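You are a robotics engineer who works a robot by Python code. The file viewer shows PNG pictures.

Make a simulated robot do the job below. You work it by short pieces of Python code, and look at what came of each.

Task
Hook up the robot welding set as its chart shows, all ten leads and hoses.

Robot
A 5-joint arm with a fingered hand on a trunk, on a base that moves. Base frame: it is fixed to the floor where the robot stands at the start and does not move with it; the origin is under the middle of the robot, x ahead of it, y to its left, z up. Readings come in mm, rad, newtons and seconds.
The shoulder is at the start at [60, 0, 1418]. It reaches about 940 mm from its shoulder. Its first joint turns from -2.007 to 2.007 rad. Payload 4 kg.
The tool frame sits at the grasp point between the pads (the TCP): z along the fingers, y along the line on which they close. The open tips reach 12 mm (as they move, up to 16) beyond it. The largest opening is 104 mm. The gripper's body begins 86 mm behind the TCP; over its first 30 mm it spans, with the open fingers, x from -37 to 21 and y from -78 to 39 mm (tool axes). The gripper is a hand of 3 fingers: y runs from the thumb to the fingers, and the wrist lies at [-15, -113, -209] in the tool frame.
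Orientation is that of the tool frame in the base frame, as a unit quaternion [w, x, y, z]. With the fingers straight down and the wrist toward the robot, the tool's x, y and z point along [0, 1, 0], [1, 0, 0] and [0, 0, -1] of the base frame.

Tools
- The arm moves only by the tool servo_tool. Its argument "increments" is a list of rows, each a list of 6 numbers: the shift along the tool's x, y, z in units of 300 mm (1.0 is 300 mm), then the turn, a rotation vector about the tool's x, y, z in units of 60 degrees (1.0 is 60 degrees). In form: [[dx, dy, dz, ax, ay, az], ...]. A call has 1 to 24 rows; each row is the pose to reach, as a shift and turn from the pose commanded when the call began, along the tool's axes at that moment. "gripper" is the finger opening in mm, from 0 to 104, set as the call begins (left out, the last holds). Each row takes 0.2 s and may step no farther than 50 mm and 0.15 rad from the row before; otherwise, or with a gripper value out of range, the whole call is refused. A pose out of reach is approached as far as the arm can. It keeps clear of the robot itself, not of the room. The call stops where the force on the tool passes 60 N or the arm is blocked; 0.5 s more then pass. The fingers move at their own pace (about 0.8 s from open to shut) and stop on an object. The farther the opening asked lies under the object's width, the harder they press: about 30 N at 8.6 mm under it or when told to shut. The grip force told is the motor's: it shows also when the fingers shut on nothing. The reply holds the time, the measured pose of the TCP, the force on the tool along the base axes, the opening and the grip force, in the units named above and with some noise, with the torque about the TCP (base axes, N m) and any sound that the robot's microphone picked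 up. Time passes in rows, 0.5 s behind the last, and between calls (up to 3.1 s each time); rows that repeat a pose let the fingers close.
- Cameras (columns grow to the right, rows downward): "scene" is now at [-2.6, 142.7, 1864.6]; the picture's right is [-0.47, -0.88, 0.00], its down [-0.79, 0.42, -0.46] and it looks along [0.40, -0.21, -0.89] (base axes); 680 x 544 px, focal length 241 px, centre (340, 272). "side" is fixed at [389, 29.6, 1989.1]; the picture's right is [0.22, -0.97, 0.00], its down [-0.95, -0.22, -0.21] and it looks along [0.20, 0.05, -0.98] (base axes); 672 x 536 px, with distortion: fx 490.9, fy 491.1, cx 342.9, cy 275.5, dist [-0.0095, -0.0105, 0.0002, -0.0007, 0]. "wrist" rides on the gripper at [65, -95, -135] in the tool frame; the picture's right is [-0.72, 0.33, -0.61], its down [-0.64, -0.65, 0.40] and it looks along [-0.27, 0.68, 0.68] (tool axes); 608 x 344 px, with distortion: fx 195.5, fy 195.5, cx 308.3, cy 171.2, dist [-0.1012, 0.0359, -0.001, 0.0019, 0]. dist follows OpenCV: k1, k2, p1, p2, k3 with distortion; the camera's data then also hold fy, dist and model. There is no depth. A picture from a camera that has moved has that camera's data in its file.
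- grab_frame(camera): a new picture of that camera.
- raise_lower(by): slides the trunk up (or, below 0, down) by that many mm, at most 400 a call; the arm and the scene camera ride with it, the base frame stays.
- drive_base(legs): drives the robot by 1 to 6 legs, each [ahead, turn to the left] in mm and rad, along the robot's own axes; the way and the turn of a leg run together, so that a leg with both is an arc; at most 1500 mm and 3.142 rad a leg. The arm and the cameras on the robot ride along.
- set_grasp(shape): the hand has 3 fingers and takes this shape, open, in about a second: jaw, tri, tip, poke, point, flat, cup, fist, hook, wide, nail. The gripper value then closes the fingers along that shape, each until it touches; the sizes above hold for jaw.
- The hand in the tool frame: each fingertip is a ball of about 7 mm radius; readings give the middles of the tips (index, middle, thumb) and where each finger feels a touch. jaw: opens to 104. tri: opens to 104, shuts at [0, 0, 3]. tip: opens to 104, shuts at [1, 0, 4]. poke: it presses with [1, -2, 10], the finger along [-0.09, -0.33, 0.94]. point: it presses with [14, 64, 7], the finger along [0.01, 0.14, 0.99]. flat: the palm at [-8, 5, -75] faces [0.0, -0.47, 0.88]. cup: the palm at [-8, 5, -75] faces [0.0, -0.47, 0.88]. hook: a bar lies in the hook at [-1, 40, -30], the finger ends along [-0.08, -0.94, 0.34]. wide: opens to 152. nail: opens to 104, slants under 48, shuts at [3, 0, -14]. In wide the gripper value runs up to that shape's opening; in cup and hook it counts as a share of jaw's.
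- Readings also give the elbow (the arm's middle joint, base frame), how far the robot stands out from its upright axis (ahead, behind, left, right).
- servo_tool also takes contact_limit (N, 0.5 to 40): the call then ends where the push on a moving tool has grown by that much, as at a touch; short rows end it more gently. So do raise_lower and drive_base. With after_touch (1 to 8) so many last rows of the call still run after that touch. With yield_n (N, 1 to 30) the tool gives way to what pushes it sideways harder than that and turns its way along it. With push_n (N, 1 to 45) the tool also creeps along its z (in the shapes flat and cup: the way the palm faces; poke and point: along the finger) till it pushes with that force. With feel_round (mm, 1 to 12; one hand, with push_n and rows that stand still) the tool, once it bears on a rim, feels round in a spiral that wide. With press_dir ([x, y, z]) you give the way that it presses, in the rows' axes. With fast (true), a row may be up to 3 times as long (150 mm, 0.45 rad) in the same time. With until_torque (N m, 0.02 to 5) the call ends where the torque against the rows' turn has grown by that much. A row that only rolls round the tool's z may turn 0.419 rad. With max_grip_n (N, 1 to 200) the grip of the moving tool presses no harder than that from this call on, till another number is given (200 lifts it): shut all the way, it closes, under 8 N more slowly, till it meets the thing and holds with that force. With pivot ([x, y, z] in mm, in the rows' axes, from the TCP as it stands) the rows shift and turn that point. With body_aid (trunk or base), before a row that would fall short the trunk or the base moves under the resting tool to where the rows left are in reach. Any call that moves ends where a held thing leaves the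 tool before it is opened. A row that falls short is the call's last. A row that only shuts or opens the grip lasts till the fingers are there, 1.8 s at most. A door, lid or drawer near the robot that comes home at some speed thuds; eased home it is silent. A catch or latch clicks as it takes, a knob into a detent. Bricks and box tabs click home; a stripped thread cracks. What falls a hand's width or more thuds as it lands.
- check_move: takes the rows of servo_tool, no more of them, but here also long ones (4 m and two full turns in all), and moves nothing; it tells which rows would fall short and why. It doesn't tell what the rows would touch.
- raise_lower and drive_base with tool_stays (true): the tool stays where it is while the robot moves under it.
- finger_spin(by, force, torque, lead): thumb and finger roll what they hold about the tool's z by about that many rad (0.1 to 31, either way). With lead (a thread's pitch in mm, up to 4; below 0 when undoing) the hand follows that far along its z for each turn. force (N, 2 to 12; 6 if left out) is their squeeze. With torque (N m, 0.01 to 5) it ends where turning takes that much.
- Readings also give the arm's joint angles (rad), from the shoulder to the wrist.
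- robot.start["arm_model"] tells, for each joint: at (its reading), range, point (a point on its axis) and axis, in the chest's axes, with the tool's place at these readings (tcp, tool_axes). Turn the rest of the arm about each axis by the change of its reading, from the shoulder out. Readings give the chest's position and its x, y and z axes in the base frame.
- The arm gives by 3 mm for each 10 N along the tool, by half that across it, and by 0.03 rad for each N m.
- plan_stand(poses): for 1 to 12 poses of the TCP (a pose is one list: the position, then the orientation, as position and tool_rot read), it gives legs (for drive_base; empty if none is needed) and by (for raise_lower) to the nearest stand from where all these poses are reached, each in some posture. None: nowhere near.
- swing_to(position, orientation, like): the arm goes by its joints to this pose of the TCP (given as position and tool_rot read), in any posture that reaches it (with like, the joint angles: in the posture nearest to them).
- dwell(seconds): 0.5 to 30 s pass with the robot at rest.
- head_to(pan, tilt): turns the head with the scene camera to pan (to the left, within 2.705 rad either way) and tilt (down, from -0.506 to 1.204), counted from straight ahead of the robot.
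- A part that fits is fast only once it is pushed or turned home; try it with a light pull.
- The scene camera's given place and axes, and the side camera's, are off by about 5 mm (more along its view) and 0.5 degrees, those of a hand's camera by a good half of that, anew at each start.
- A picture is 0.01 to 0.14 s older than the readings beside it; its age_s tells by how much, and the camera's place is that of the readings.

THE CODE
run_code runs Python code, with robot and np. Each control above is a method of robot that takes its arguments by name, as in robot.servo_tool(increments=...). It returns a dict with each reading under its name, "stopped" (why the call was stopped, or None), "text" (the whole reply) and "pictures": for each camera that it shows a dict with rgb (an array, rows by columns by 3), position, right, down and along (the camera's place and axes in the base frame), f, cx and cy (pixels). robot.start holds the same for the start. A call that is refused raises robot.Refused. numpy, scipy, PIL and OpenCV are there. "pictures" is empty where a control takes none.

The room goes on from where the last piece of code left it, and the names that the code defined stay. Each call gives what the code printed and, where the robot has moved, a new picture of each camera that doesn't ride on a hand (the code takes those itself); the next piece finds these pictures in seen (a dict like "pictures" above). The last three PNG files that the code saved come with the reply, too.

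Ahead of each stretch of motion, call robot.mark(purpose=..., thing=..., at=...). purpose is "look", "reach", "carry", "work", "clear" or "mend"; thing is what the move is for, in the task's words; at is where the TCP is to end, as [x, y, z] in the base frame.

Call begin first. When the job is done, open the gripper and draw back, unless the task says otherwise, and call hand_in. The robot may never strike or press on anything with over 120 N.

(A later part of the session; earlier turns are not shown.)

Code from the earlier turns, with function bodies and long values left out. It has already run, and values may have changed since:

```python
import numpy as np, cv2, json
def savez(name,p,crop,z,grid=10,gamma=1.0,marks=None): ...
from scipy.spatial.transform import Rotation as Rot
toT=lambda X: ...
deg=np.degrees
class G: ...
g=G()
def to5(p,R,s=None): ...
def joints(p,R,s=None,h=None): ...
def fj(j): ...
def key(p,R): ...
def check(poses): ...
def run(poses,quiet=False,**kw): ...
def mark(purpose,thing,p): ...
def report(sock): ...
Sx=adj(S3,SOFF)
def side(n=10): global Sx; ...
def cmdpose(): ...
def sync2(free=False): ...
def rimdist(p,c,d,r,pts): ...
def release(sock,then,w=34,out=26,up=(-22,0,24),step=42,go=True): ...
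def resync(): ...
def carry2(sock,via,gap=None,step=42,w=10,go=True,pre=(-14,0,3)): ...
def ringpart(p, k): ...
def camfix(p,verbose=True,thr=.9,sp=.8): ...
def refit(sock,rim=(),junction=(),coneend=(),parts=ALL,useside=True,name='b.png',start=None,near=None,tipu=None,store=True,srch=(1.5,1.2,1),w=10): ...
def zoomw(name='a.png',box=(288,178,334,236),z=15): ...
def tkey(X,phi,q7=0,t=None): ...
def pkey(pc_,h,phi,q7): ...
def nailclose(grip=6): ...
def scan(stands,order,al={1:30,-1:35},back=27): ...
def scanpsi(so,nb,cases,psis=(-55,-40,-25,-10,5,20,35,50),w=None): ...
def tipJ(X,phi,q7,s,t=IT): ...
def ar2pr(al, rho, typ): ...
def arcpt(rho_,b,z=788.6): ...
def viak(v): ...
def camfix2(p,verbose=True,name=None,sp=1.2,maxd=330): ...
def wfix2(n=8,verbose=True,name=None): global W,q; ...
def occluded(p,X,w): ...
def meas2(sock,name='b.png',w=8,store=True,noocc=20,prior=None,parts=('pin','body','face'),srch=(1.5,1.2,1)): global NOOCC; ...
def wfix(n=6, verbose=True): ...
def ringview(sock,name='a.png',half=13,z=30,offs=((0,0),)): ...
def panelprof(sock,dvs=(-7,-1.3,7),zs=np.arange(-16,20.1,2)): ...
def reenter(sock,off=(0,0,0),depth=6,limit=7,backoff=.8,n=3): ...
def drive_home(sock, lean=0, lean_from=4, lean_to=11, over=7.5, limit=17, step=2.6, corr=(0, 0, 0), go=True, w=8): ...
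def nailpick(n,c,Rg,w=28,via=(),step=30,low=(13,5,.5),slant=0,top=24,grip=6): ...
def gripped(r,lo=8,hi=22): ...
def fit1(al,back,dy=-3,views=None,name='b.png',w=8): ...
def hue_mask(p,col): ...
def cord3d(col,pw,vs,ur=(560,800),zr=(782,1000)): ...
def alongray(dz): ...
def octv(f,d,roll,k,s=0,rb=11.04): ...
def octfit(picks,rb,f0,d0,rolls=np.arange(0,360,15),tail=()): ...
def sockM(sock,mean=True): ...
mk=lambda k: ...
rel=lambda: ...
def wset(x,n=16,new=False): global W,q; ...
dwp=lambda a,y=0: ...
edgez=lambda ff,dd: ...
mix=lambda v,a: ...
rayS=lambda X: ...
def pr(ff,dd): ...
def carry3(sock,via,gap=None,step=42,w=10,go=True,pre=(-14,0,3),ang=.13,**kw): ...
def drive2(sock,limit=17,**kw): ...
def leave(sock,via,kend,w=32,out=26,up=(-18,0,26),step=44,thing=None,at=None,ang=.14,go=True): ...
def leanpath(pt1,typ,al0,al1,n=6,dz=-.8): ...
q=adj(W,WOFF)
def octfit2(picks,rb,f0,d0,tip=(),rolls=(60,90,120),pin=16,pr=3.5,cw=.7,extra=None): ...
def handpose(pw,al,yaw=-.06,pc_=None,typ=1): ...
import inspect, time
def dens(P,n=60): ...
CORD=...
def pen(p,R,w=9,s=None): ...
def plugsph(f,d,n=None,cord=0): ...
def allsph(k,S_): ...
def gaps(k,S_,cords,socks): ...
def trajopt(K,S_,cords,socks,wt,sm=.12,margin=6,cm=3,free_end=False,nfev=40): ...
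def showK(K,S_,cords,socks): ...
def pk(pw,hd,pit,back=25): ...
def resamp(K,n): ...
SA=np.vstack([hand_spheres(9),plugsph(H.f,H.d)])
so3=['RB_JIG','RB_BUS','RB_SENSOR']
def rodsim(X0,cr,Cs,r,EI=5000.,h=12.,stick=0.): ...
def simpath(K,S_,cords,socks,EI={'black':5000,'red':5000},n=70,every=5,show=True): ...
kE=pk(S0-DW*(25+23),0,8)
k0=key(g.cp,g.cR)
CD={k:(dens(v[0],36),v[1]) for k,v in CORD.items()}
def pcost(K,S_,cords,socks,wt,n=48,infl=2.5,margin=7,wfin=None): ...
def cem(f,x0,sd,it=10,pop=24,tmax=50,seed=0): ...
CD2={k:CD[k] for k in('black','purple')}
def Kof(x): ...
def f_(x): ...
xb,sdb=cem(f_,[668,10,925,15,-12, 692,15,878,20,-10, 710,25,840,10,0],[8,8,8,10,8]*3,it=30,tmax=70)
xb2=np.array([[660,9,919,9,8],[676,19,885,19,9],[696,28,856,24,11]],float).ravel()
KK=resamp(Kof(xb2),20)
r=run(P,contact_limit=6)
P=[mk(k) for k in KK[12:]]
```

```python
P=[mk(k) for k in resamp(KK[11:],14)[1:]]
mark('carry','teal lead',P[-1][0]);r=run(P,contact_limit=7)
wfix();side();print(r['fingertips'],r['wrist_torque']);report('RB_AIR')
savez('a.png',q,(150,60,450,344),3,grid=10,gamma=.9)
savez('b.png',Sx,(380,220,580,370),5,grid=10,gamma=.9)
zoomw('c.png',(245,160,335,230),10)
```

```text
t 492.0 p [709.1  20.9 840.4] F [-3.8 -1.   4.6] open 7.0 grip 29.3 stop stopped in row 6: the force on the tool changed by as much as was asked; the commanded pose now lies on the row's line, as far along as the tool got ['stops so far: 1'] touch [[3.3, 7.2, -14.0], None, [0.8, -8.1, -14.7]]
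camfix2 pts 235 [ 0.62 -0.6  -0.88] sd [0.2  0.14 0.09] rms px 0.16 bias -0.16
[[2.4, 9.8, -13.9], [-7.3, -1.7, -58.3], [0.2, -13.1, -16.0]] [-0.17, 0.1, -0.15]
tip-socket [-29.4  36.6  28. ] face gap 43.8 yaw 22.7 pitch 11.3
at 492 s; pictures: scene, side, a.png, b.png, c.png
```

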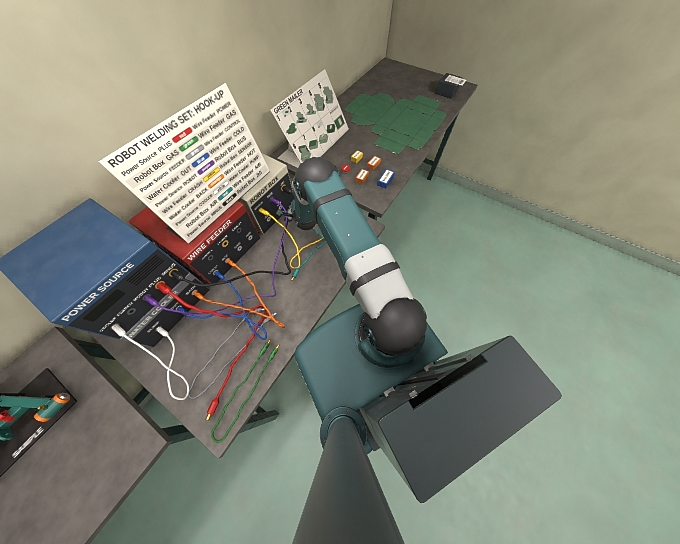

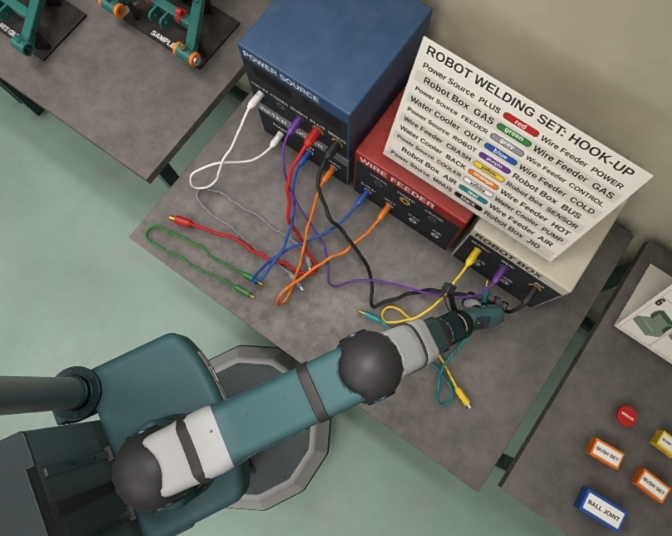

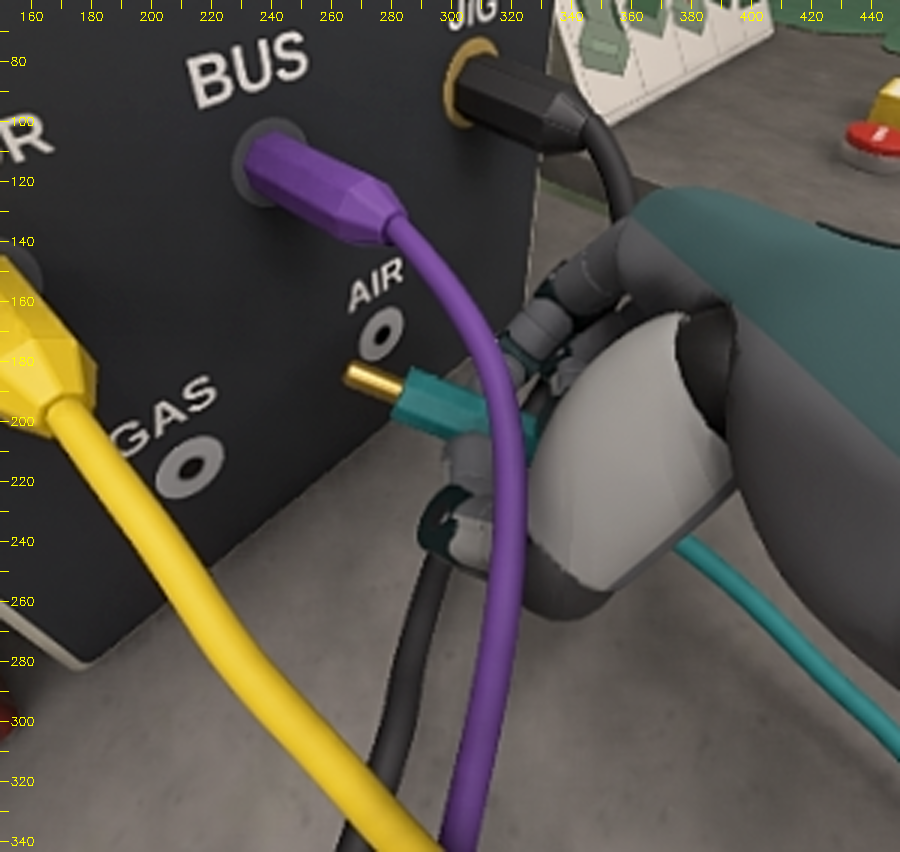

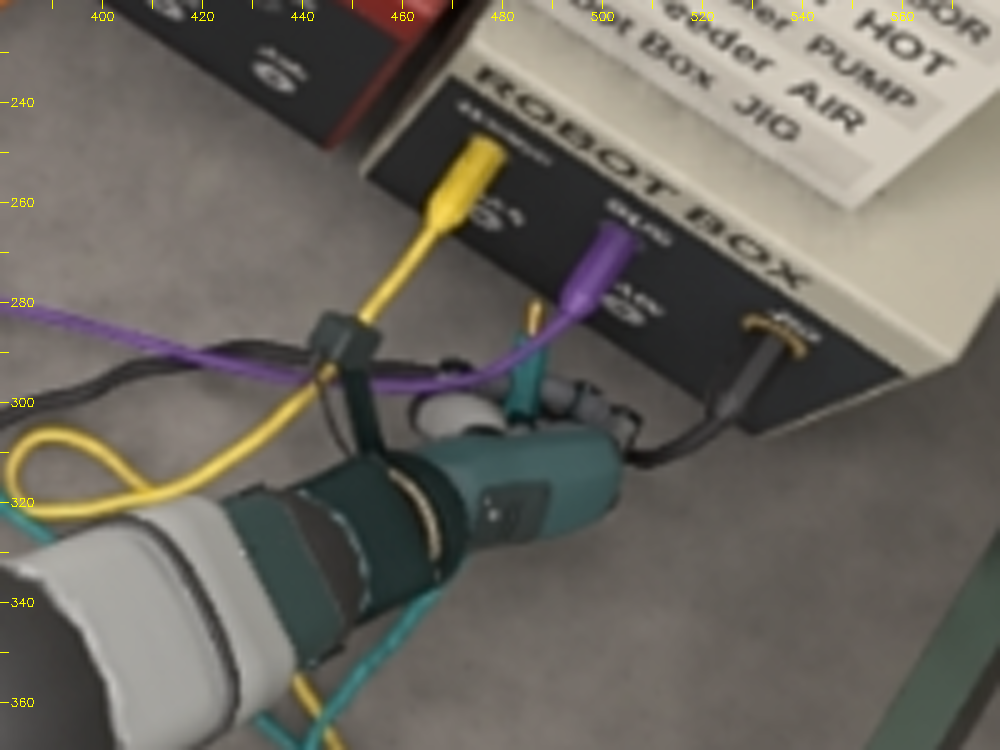

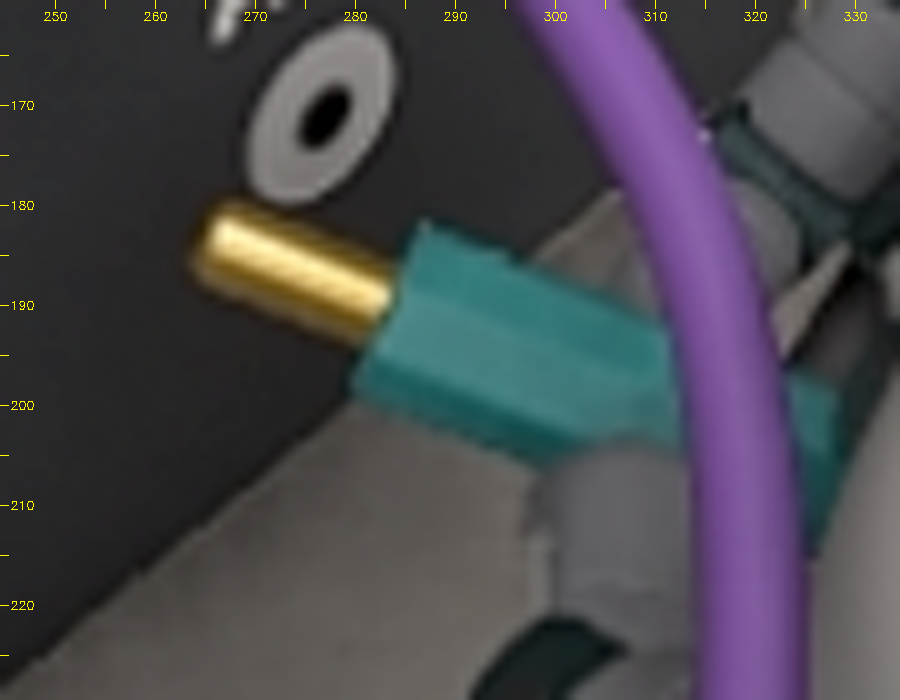

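```python
kc=key(g.cp,g.cR);sync2();kc=key(g.cp,g.cR);print((g.p-g.cp).round(1))
K=resamp([kc,pk((708,14,842),12,11),pk((712,4,838),3,9),pk((719,-1,835),0,7)],10)
showK(K,SA,{},so3)
P=[mk(k) for k in K[1:]]
mark('carry','teal lead',P[-1][0]);r=run(P,contact_limit=8)
wfix();side();print(r['fingertips'],r['wrist_torque']);report('RB_AIR')
savez('a.png',q,(150,60,450,344),3,grid=10,gamma=.9)
savez('b.png',Sx,(380,220,580,370),5,grid=10,gamma=.9)
zoomw('c.png',(245,160,335,230),10)
```

```text
[-3.  -4.   2.4]
[704  23 852] hd   23 pit  11 ph  37 q7  53 
[705  21 849] hd   20 pit  12 ph  39 q7  56 
[706  19 846] hd   18 pit  12 ph  41 q7  58 
[707  17 844] hd   15 pit  11 ph  44 q7  61 
[708  15 842] hd   13 pit  11 ph  46 q7  64 
[709  12 841] hd   10 pit  11 ph  48 q7  67 
[710   9 840] hd    7 pit  10 ph  50 q7  70 
[711   5 839] hd    4 pit   9 ph  53 q7  73 
[714   2 837] hd    2 pit   8 ph  55 q7  75 pane 12(38)
[719  -1 835] hd    0 pit   7 ph  57 q7  77 pane 7(38)
t 493.4 p [709.7  12.2 841.2] F [-2.6  1.5  3.8] open 7.0 grip 29.9 stop stopped in row 4: the force on the tool changed by as much as was asked; the commanded pose now lies on the row's line, as far along as the tool got ['stops so far: 1'] touch [[2.7, 6.9, -13.7], None, [0.7, -8.2, -15.2]]
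camfix2 pts 219 [ 1.01  0.64 -0.73] sd [0.17 0.13 0.08] rms px 0.17 bias -0.16
[[2.4, 9.8, -13.9], [-7.3, -1.7, -58.3], [0.2, -13.1, -16.0]] [-0.21, 0.15, -0.17]
tip-socket [-28.   24.7  27.7] face gap 42.8 yaw 18.2 pitch 11.1
at 494 s; pictures: scene, side, a.png, b.png, c.png
```

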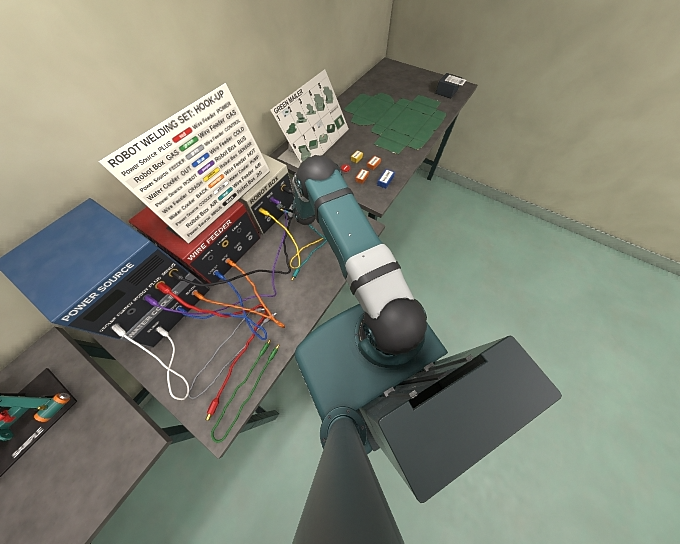

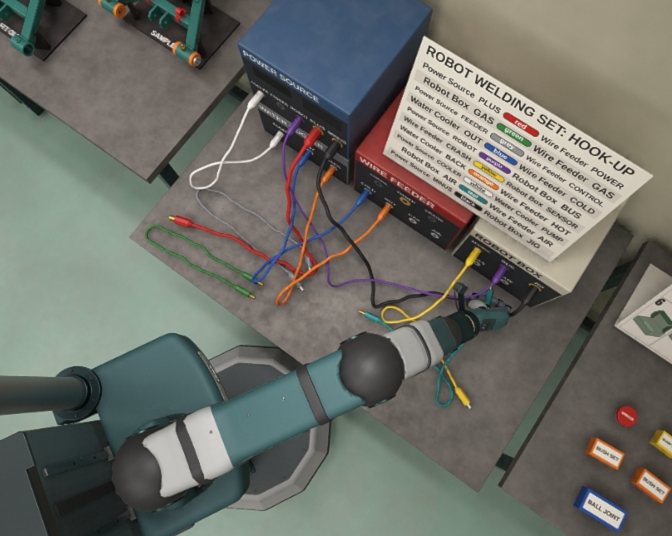

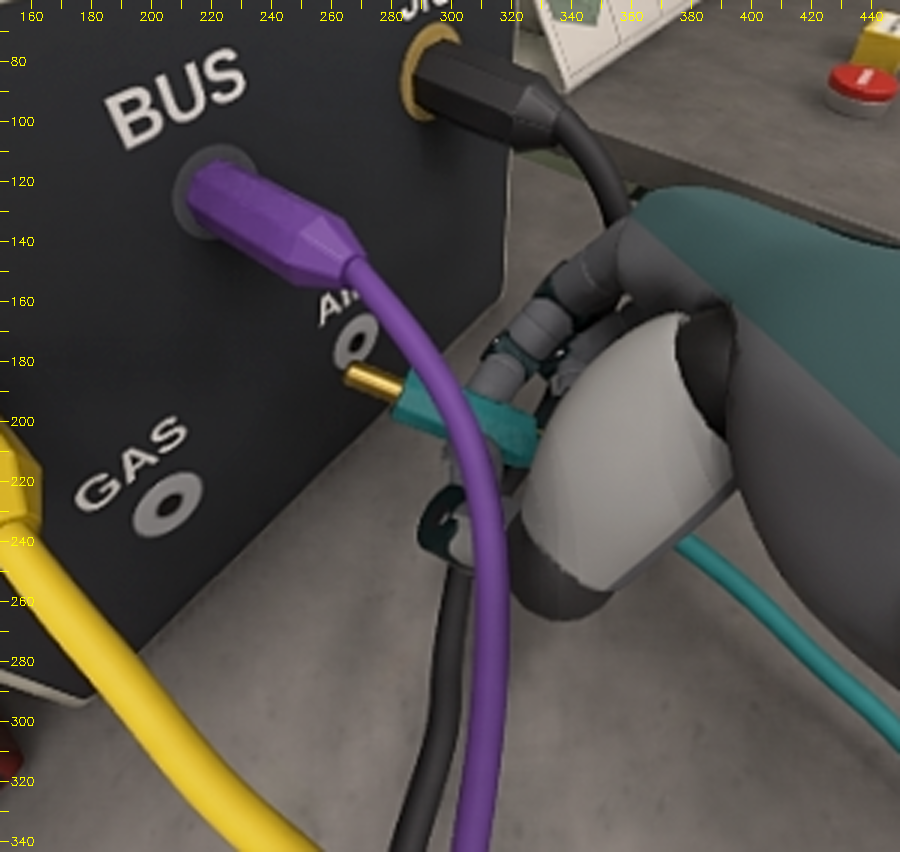

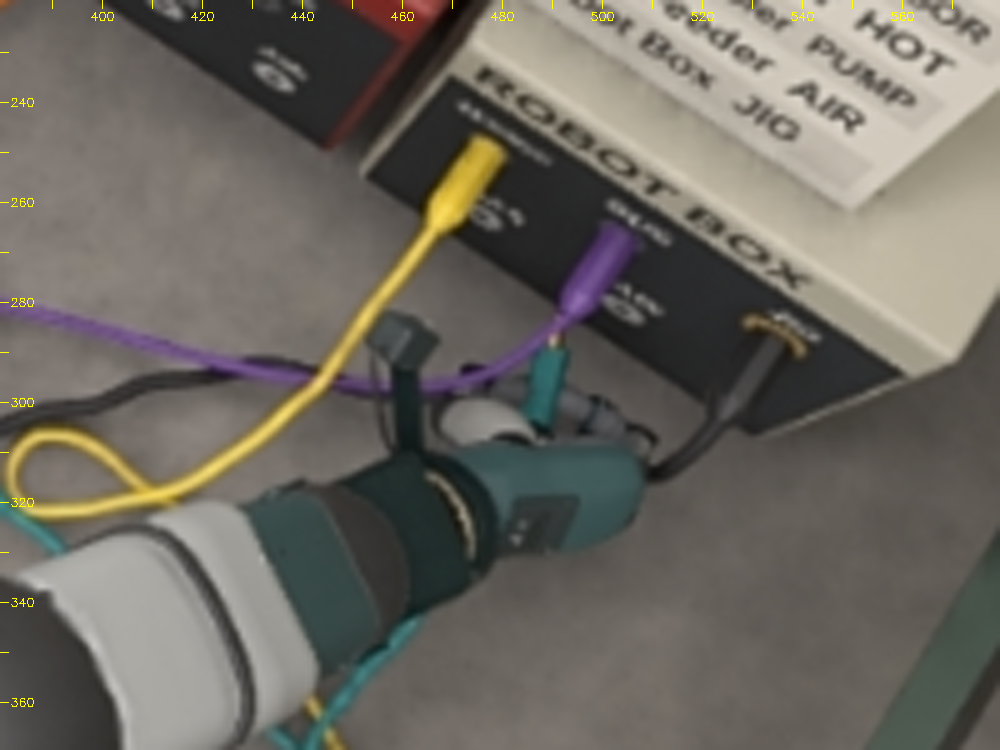

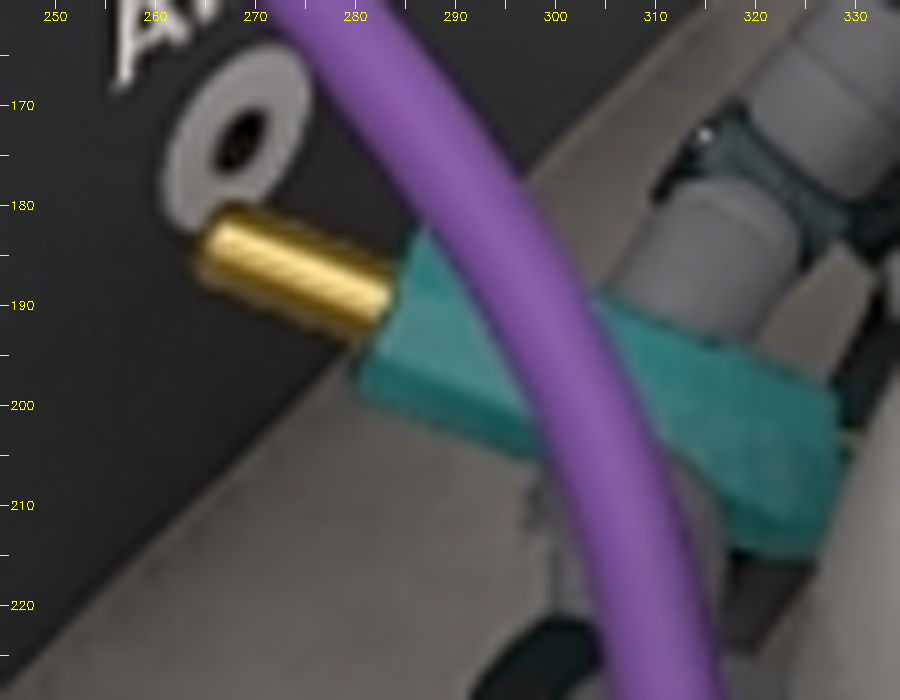

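```python
sync2();kc=key(g.cp,g.cR);print((g.p-g.cp).round(1),deg(Rot.from_matrix(g.R@g.cR.T).as_rotvec()).round(2))
K=resamp([kc,pk((711,5,838),4,9),pk((719,-1,834),0,6)],7)
P=[mk(k) for k in K[1:]]
mark('carry','teal lead',P[-1][0]);r=run(P,contact_limit=14)
wfix();side();print(r['fingertips'],r['wrist_torque']);report('RB_AIR')
savez('a.png',q,(150,60,450,344),3,grid=10,gamma=.9)
savez('b.png',Sx,(380,220,580,370),5,grid=10,gamma=.9)
zoomw('c.png',(245,160,335,230),10)
```

```text
[-4.  -4.1  1.8] [-0.53  0.2   0.11]
t 495.7 p [712.5 -14.9 831.4] F [ 2.6 11.8  9.7] open 7.0 grip 29.7 stop stopped in row 6: the force on the tool changed by as much as was asked; the commanded pose now lies on the row's line, as far along as the tool got ['stops so far: 1'] touch [[2.8, 6.7, -13.7], None, [0.8, -8.9, -14.6]]
camfix2 pts 201 [ 0.54 -0.69  0.01] sd [0.12 0.11 0.09] rms px 0.18 bias -0.22
[[3.9, 10.2, -13.2], [-7.3, -1.7, -58.3], [0.6, -12.0, -16.2]] [-0.95, 0.84, -0.14]
tip-socket [-20.8 -16.   14.6] face gap 36.7 yaw 2.8 pitch 6.5
at 496 s; pictures: scene, side, a.png, b.png, c.png
```

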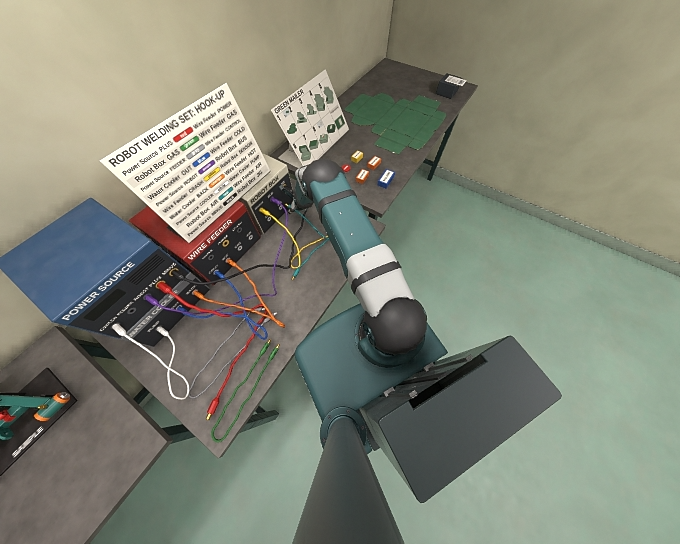

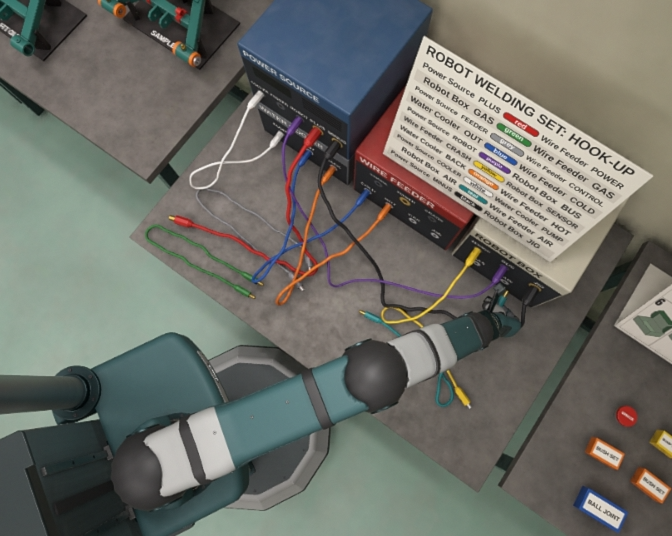

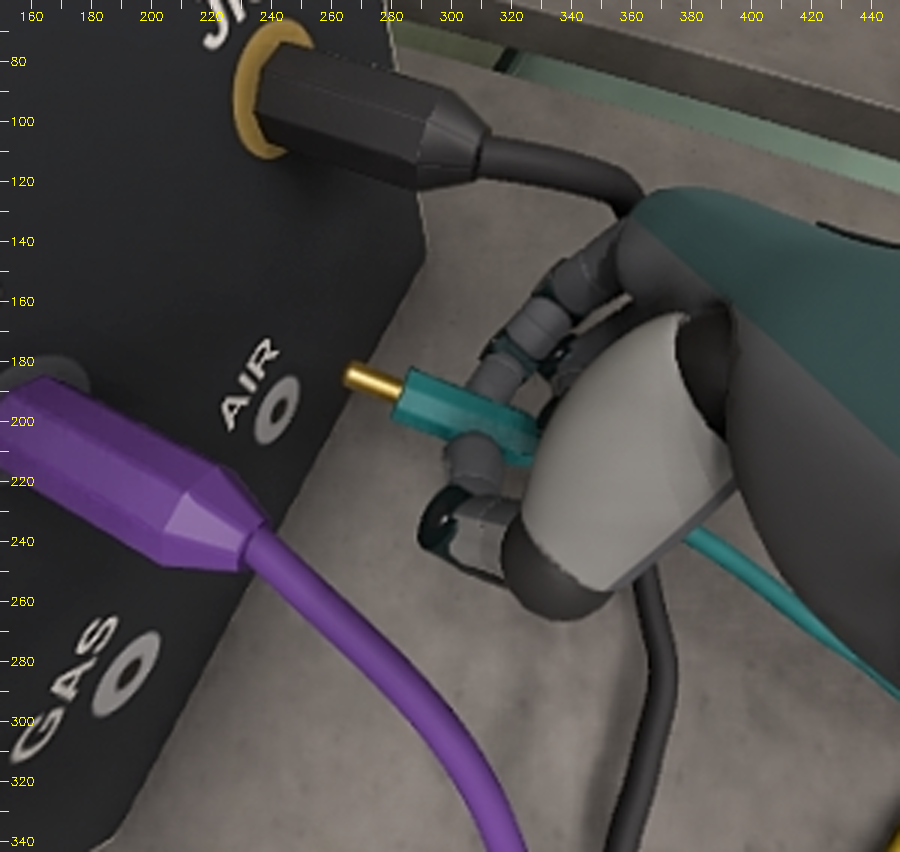

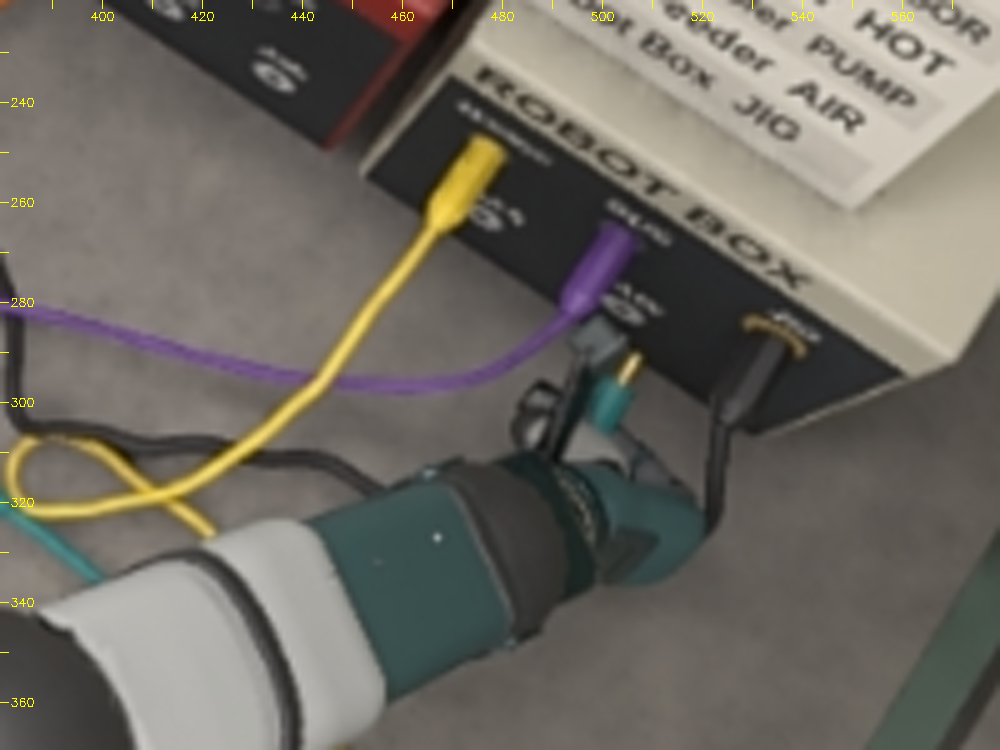

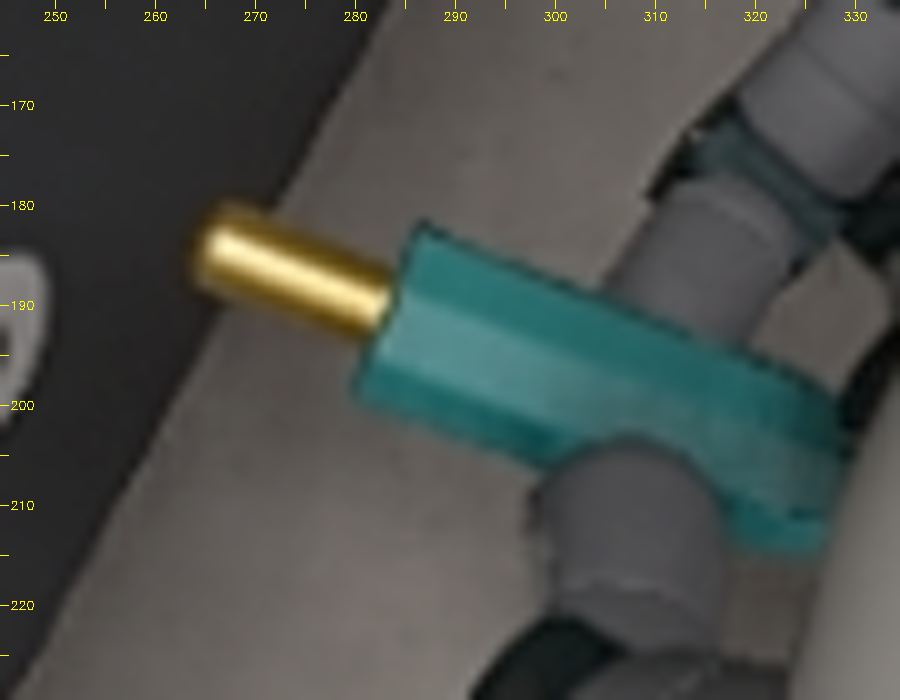

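```python
print(g.r['text'])
print('target',P[-1][0].round(1),P[-2][0].round(1),'g.off',g.off,'cmdpose',cmdpose()[0].round(1),'g.p',g.p.round(1),deg(Rot.from_matrix(g.R@P[-1][1].T).as_rotvec()).round(2),deg(Rot.from_matrix(cmdpose()[1]@P[-1][1].T).as_rotvec()).round(2))
print(K.round(2))
```

```text
t: 495.7
position: [654.0, -284.9, 831.3]
tool_rot: [-0.12, 0.918, -0.202, 0.32]
ft_force: [6.9, 9.9, 9.7]
wrist_torque: [-0.95, 0.84, -0.14]
gripper_width: 7.0
finger_force: 29.7
shape: nail
fingertips: [[3.9, 10.2, -13.2], [-7.3, -1.7, -58.3], [0.6, -12.0, -16.2]]
touch: [[2.8, 6.7, -13.7], -, [0.8, -8.9, -14.6]]
joint angles: [0.065, 1.306, 0.0, 1.227, 0.0, 0.005, 1.244]
elbow: [408.5, -6.9, 1293.5]
joints allow a turn about the tool's z of: [0.0, 0.0]
trunk travel left (down, up): [-753.0, 237.0]
robot x, y, heading: [178.7, 312.8, -0.89]
stands out: [793.0, 286.0, 326.0, 326.0]
chest position: [174.5, 316.1, 1239.3]
chest axes: [[0.6318, -0.7751, 0.001], [0.7751, 0.6318, -0.0017], [0.0006, 0.0019, 1.0]]
head pan, tilt: [-0.489, 1.098]
stops so far: 1
stopped in row 6: the force on the tool changed by as much as was asked; the commanded pose now lies on the row's line, as far along as the tool got
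target [725.2   4.3 821.9] [720.    7.8 824.1] g.off [-0.051  1.557 -0.74 ] cmdpose [719.   -4.9 828.2] g.p [712.2 -15.7 831.7] [-3.99 -0.64  2.41] [-2.34 -0.77  1.55]
[[712.42  16.56 839.64   0.71   1.01]
 [712.76  15.78 836.     0.76   1.08]
 [713.7   14.39 832.64   0.81   1.14]
 [715.13  12.54 829.55   0.86   1.2 ]
 [716.96  10.41 826.71   0.91   1.25]
 [719.95   7.81 824.13   0.96   1.3 ]
 [725.25   4.26 821.87   1.01   1.34]]
at 496 s; pictures: scene, side
```

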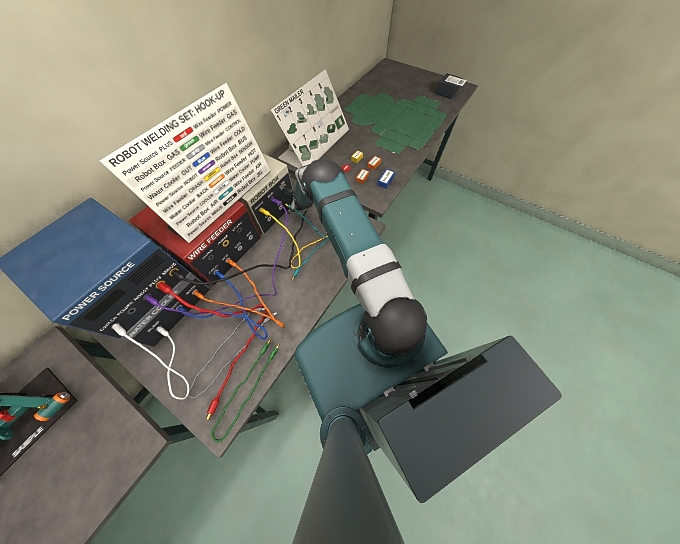

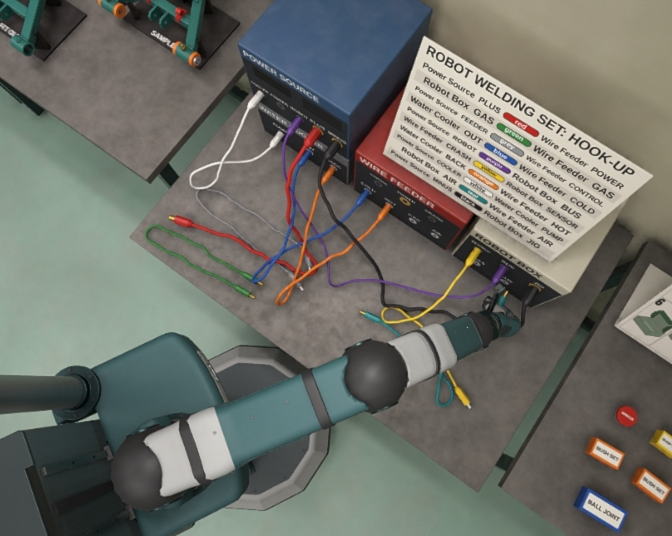

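```python
cp,cR=cmdpose()
print('s',g.s,'e meas',deg(to5(g.p,g.R)[2]),'e cmd',deg(to5(cp,cR)[2]),'e target',deg(to5(*P[-1])[2]))
print(robot.check_move(increments=[[0,0,0,0,0,0]])['text'])
for l in g.log[-4:]:print(l['t'],toT(l['position']).round(1),l['joint angles'],l['chest position'],l['chest axes'][0],l['wrist_torque'],toT(l['ft_force']).round(1))
print(fj(joints(g.p,g.R)),'|',fj(joints(cp,cR)),'|',fj(joints(*P[-1])))
```

```text
s [  94.238  327.25  1239.36 ] e meas -0.2282110010666408 e cmd -0.02790899895151245 e target 0.0011492606332060853
every row is in reach
fingertips at the last pose, as now bent (base frame): [[655.0, -289.0, 836.0], [621.0, -277.0, 869.0], [658.0, -268.0, 845.0]]
489.9 [690.6  24.2 859.2] [0.026, 1.192, 0.0, 1.587, 0.0, -0.538, 0.922] [172.6, 314.4, 1240.4] [0.6312, -0.7757, 0.0002] [-0.12, 0.06, -0.02] [-1.8 -1.4  2.5]
492.0 [709.6  19.1 841.6] [0.017, 1.272, 0.0, 1.487, 0.0, -0.555, 0.916] [172.4, 314.7, 1240.3] [0.6314, -0.7754, 0.0005] [-0.17, 0.1, -0.15] [-3.8 -1.   4.6]
493.4 [709.1  10.8 841.3] [0.03, 1.262, 0.0, 1.45, 0.0, -0.431, 0.993] [172.7, 313.1, 1239.8] [0.6314, -0.7755, 0.0006] [-0.21, 0.15, -0.17] [-2.6  1.5  3.8]
495.7 [713.2 -16.1 831.3] [0.065, 1.306, 0.0, 1.227, 0.0, 0.005, 1.244] [174.5, 316.1, 1239.3] [0.6318, -0.7751, 0.001] [-0.95, 0.84, -0.14] [ 2.6 11.8  9.7]
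D609 r570 radial-32 j1 -3 j2 1.30 j4 1.24 j6 0.00 roll71 pitch55 | D612 r572 radial-31 j1 -3 j2 1.31 j4 1.22 j6 0.02 roll74 pitch56 | D619 r578 radial-30 j1 -2 j2 1.33 j4 1.18 j6 0.07 roll77 pitch58
at 496 s; pictures: scene, side
```

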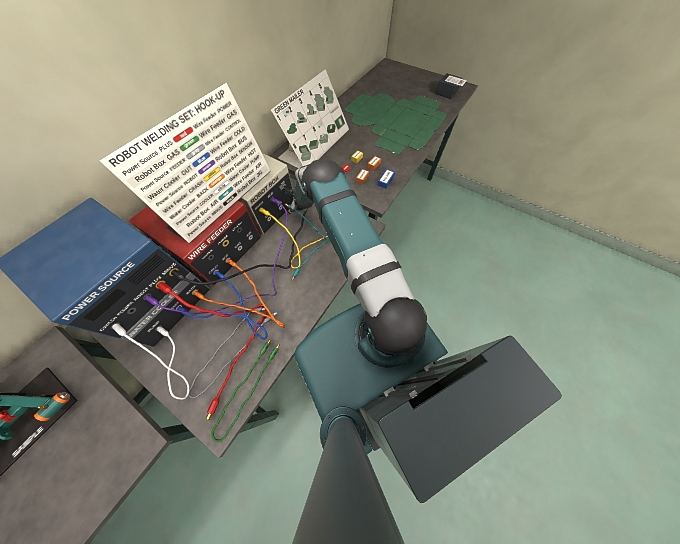

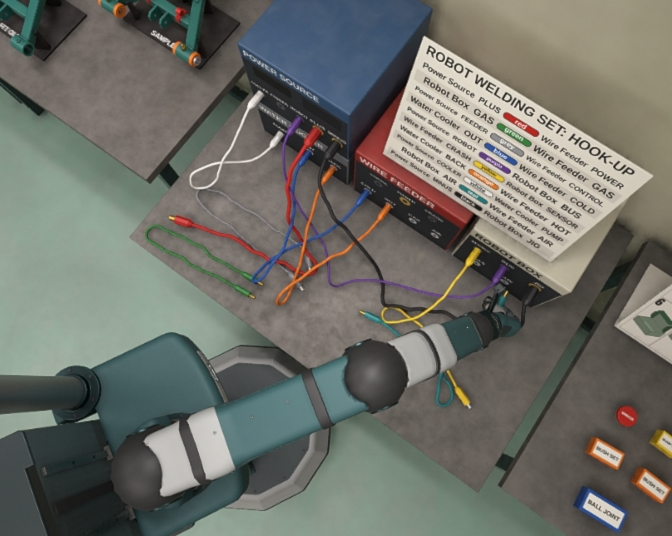

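```python
sync2();kc=key(g.cp,g.cR);print((g.p-g.cp).round(1))
K=resamp([kc,pk((719.5,1,833.5),0,5)],5)
P=[mk(k) for k in K[1:]]
mark('carry','teal lead',P[-1][0]);r=run(P+P[-1:])
wfix();side();print(r['fingertips'],r['wrist_torque']);report('RB_AIR')
savez('a.png',q,(150,60,450,344),3,grid=10,gamma=.9)
savez('b.png',Sx,(380,220,580,370),5,grid=10,gamma=.9)
zoomw('c.png',(245,160,335,230),10)
```

```text
[ -6.8 -12.4   4.2]
t 497.0 p [717.1  -4.9 827.7] F [-0.9  7.1 11.3] open 7.0 grip 30.0 stop None ['stops so far: 1'] touch [[2.7, 6.6, -13.5], None, [0.9, -8.0, -14.7]]
   off [ -8.5 -11.3   6.4] [-1.3  -0.13  0.37]
camfix2 pts 200 [-1.16 -0.79  1.52] sd [0.12 0.11 0.09] rms px 0.22 bias -0.25
[[3.9, 10.2, -13.2], [-7.3, -1.7, -58.3], [0.6, -12.0, -16.2]] [-0.84, 0.63, -0.3]
tip-socket [-14.1  -8.2   8.4] face gap 30.0 yaw 0.4 pitch 5.1
at 497 s; pictures: scene, side, a.png, b.png, c.png
```

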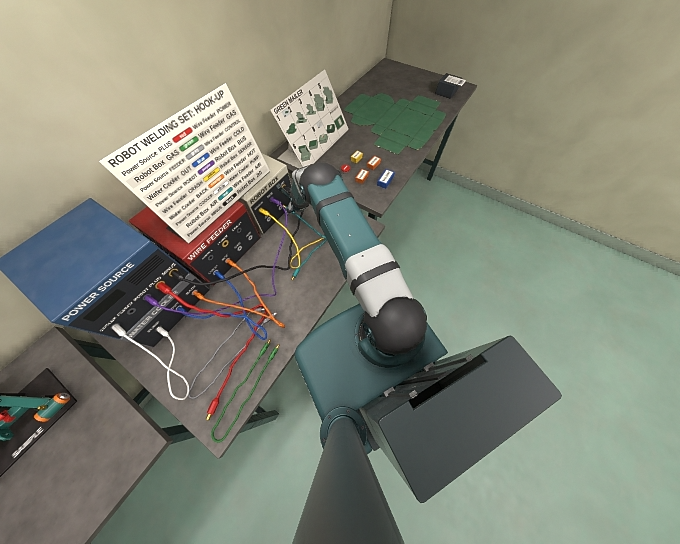

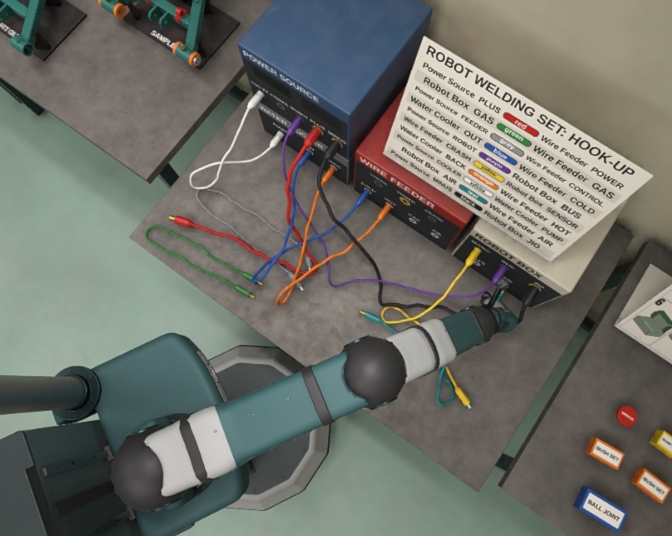

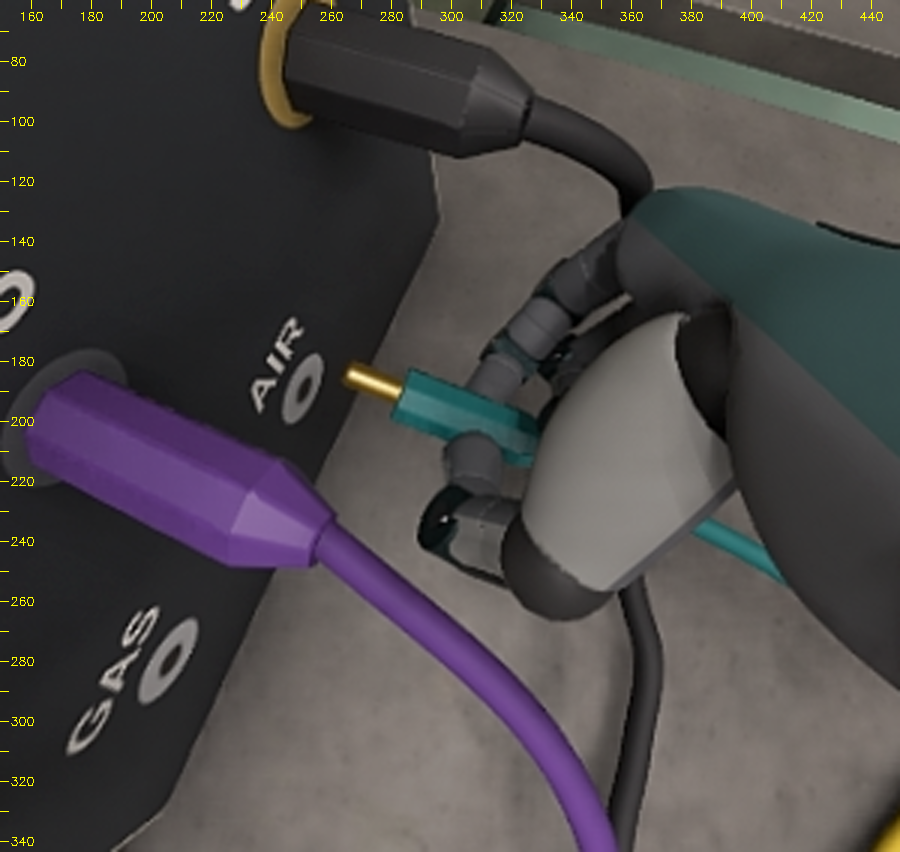

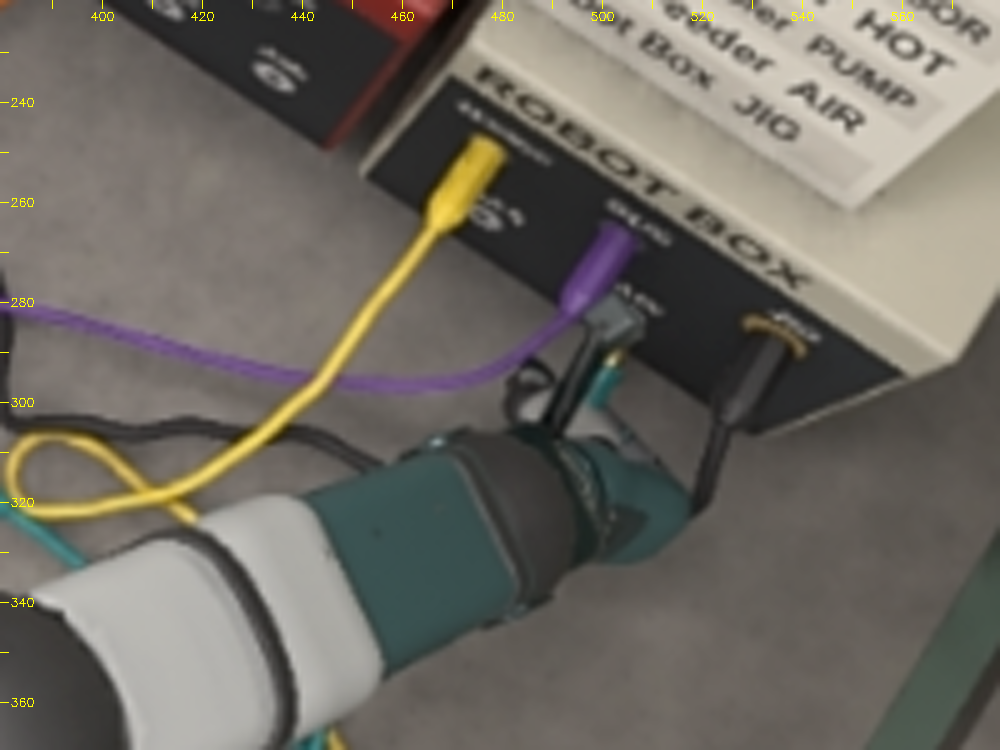

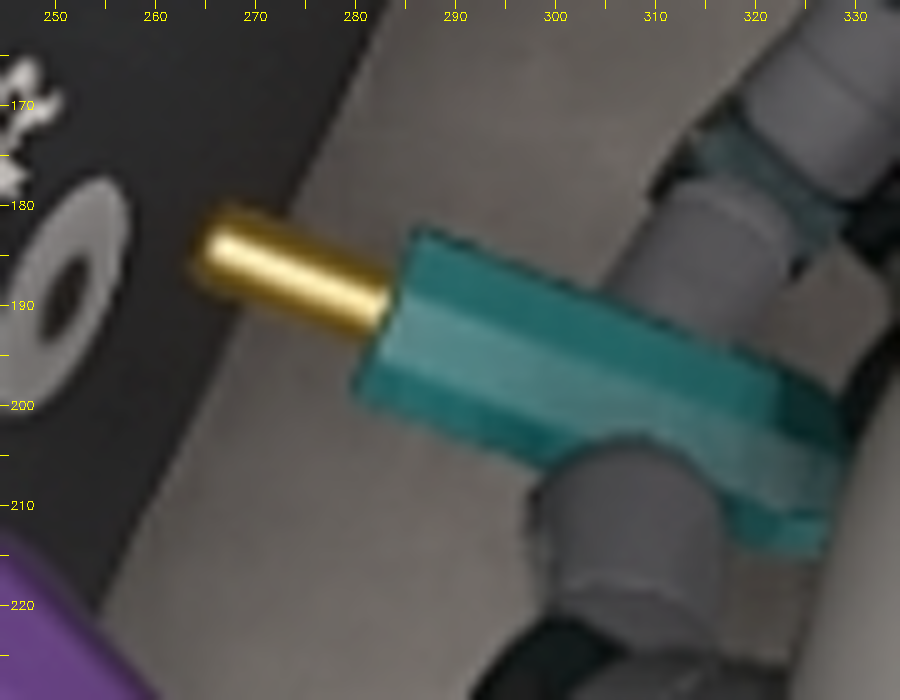

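```python
kc=key(g.cp,g.cR)
K=resamp([kc,pk((717,14,826),2,6),pk((714,20,814),3,7)],6);showK(K,SA,{'purple':CD['purple']},so3)
P=[mk(k) for k in K[1:]]
mark('carry','teal lead',P[-1][0]);r=run(P+P[-1:])
wfix();side();print(r['fingertips'],r['wrist_torque']);report('RB_AIR')
savez('a.png',q,(150,60,450,344),3,grid=10,gamma=.9)
savez('b.png',Sx,(380,220,580,370),5,grid=10,gamma=.9)
```

```text
[720   1 834] hd   -0 pit   5 ph  59 q7  77 purp 0(22) pane 6(38)
[719   7 831] hd    1 pit   5 ph  59 q7  76 purp -3(23) pane 7(38)
[718  12 828] hd    2 pit   6 ph  58 q7  76 purp -4(23) pane 8(38)
[717  15 825] hd    2 pit   6 ph  58 q7  75 purp -5(23) pane 9(38)
[715  18 820] hd    3 pit   7 ph  57 q7  75 purp -2(23) pane 11(38)
[714  20 814] hd    3 pit   7 ph  56 q7  75 purp 0(27) pane 12(38)
t 498.6 p [716.6  18.9 804.9] F [-0.5  1.5  5.7] open 7.0 grip 30.0 stop None ['stops so far: 1'] touch [[2.2, 7.2, -14.7], None, [1.2, -8.6, -14.8]]
   off [-3.6 -6.3  3.1] [-0.46  0.43  0.16]
camfix2 pts 152 [0.77 0.   0.3 ] sd [0.1  0.1  0.08] rms px 0.32 bias -0.23
[[2.4, 9.9, -14.0], [-8.8, -2.5, -59.3], [0.6, -12.0, -16.2]] [-0.29, 0.38, -0.06]
tip-socket [-17.   18.  -12.6] face gap 32.8 yaw 3.1 pitch 6.5
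at 499 s; pictures: scene, side, a.png, b.png
```

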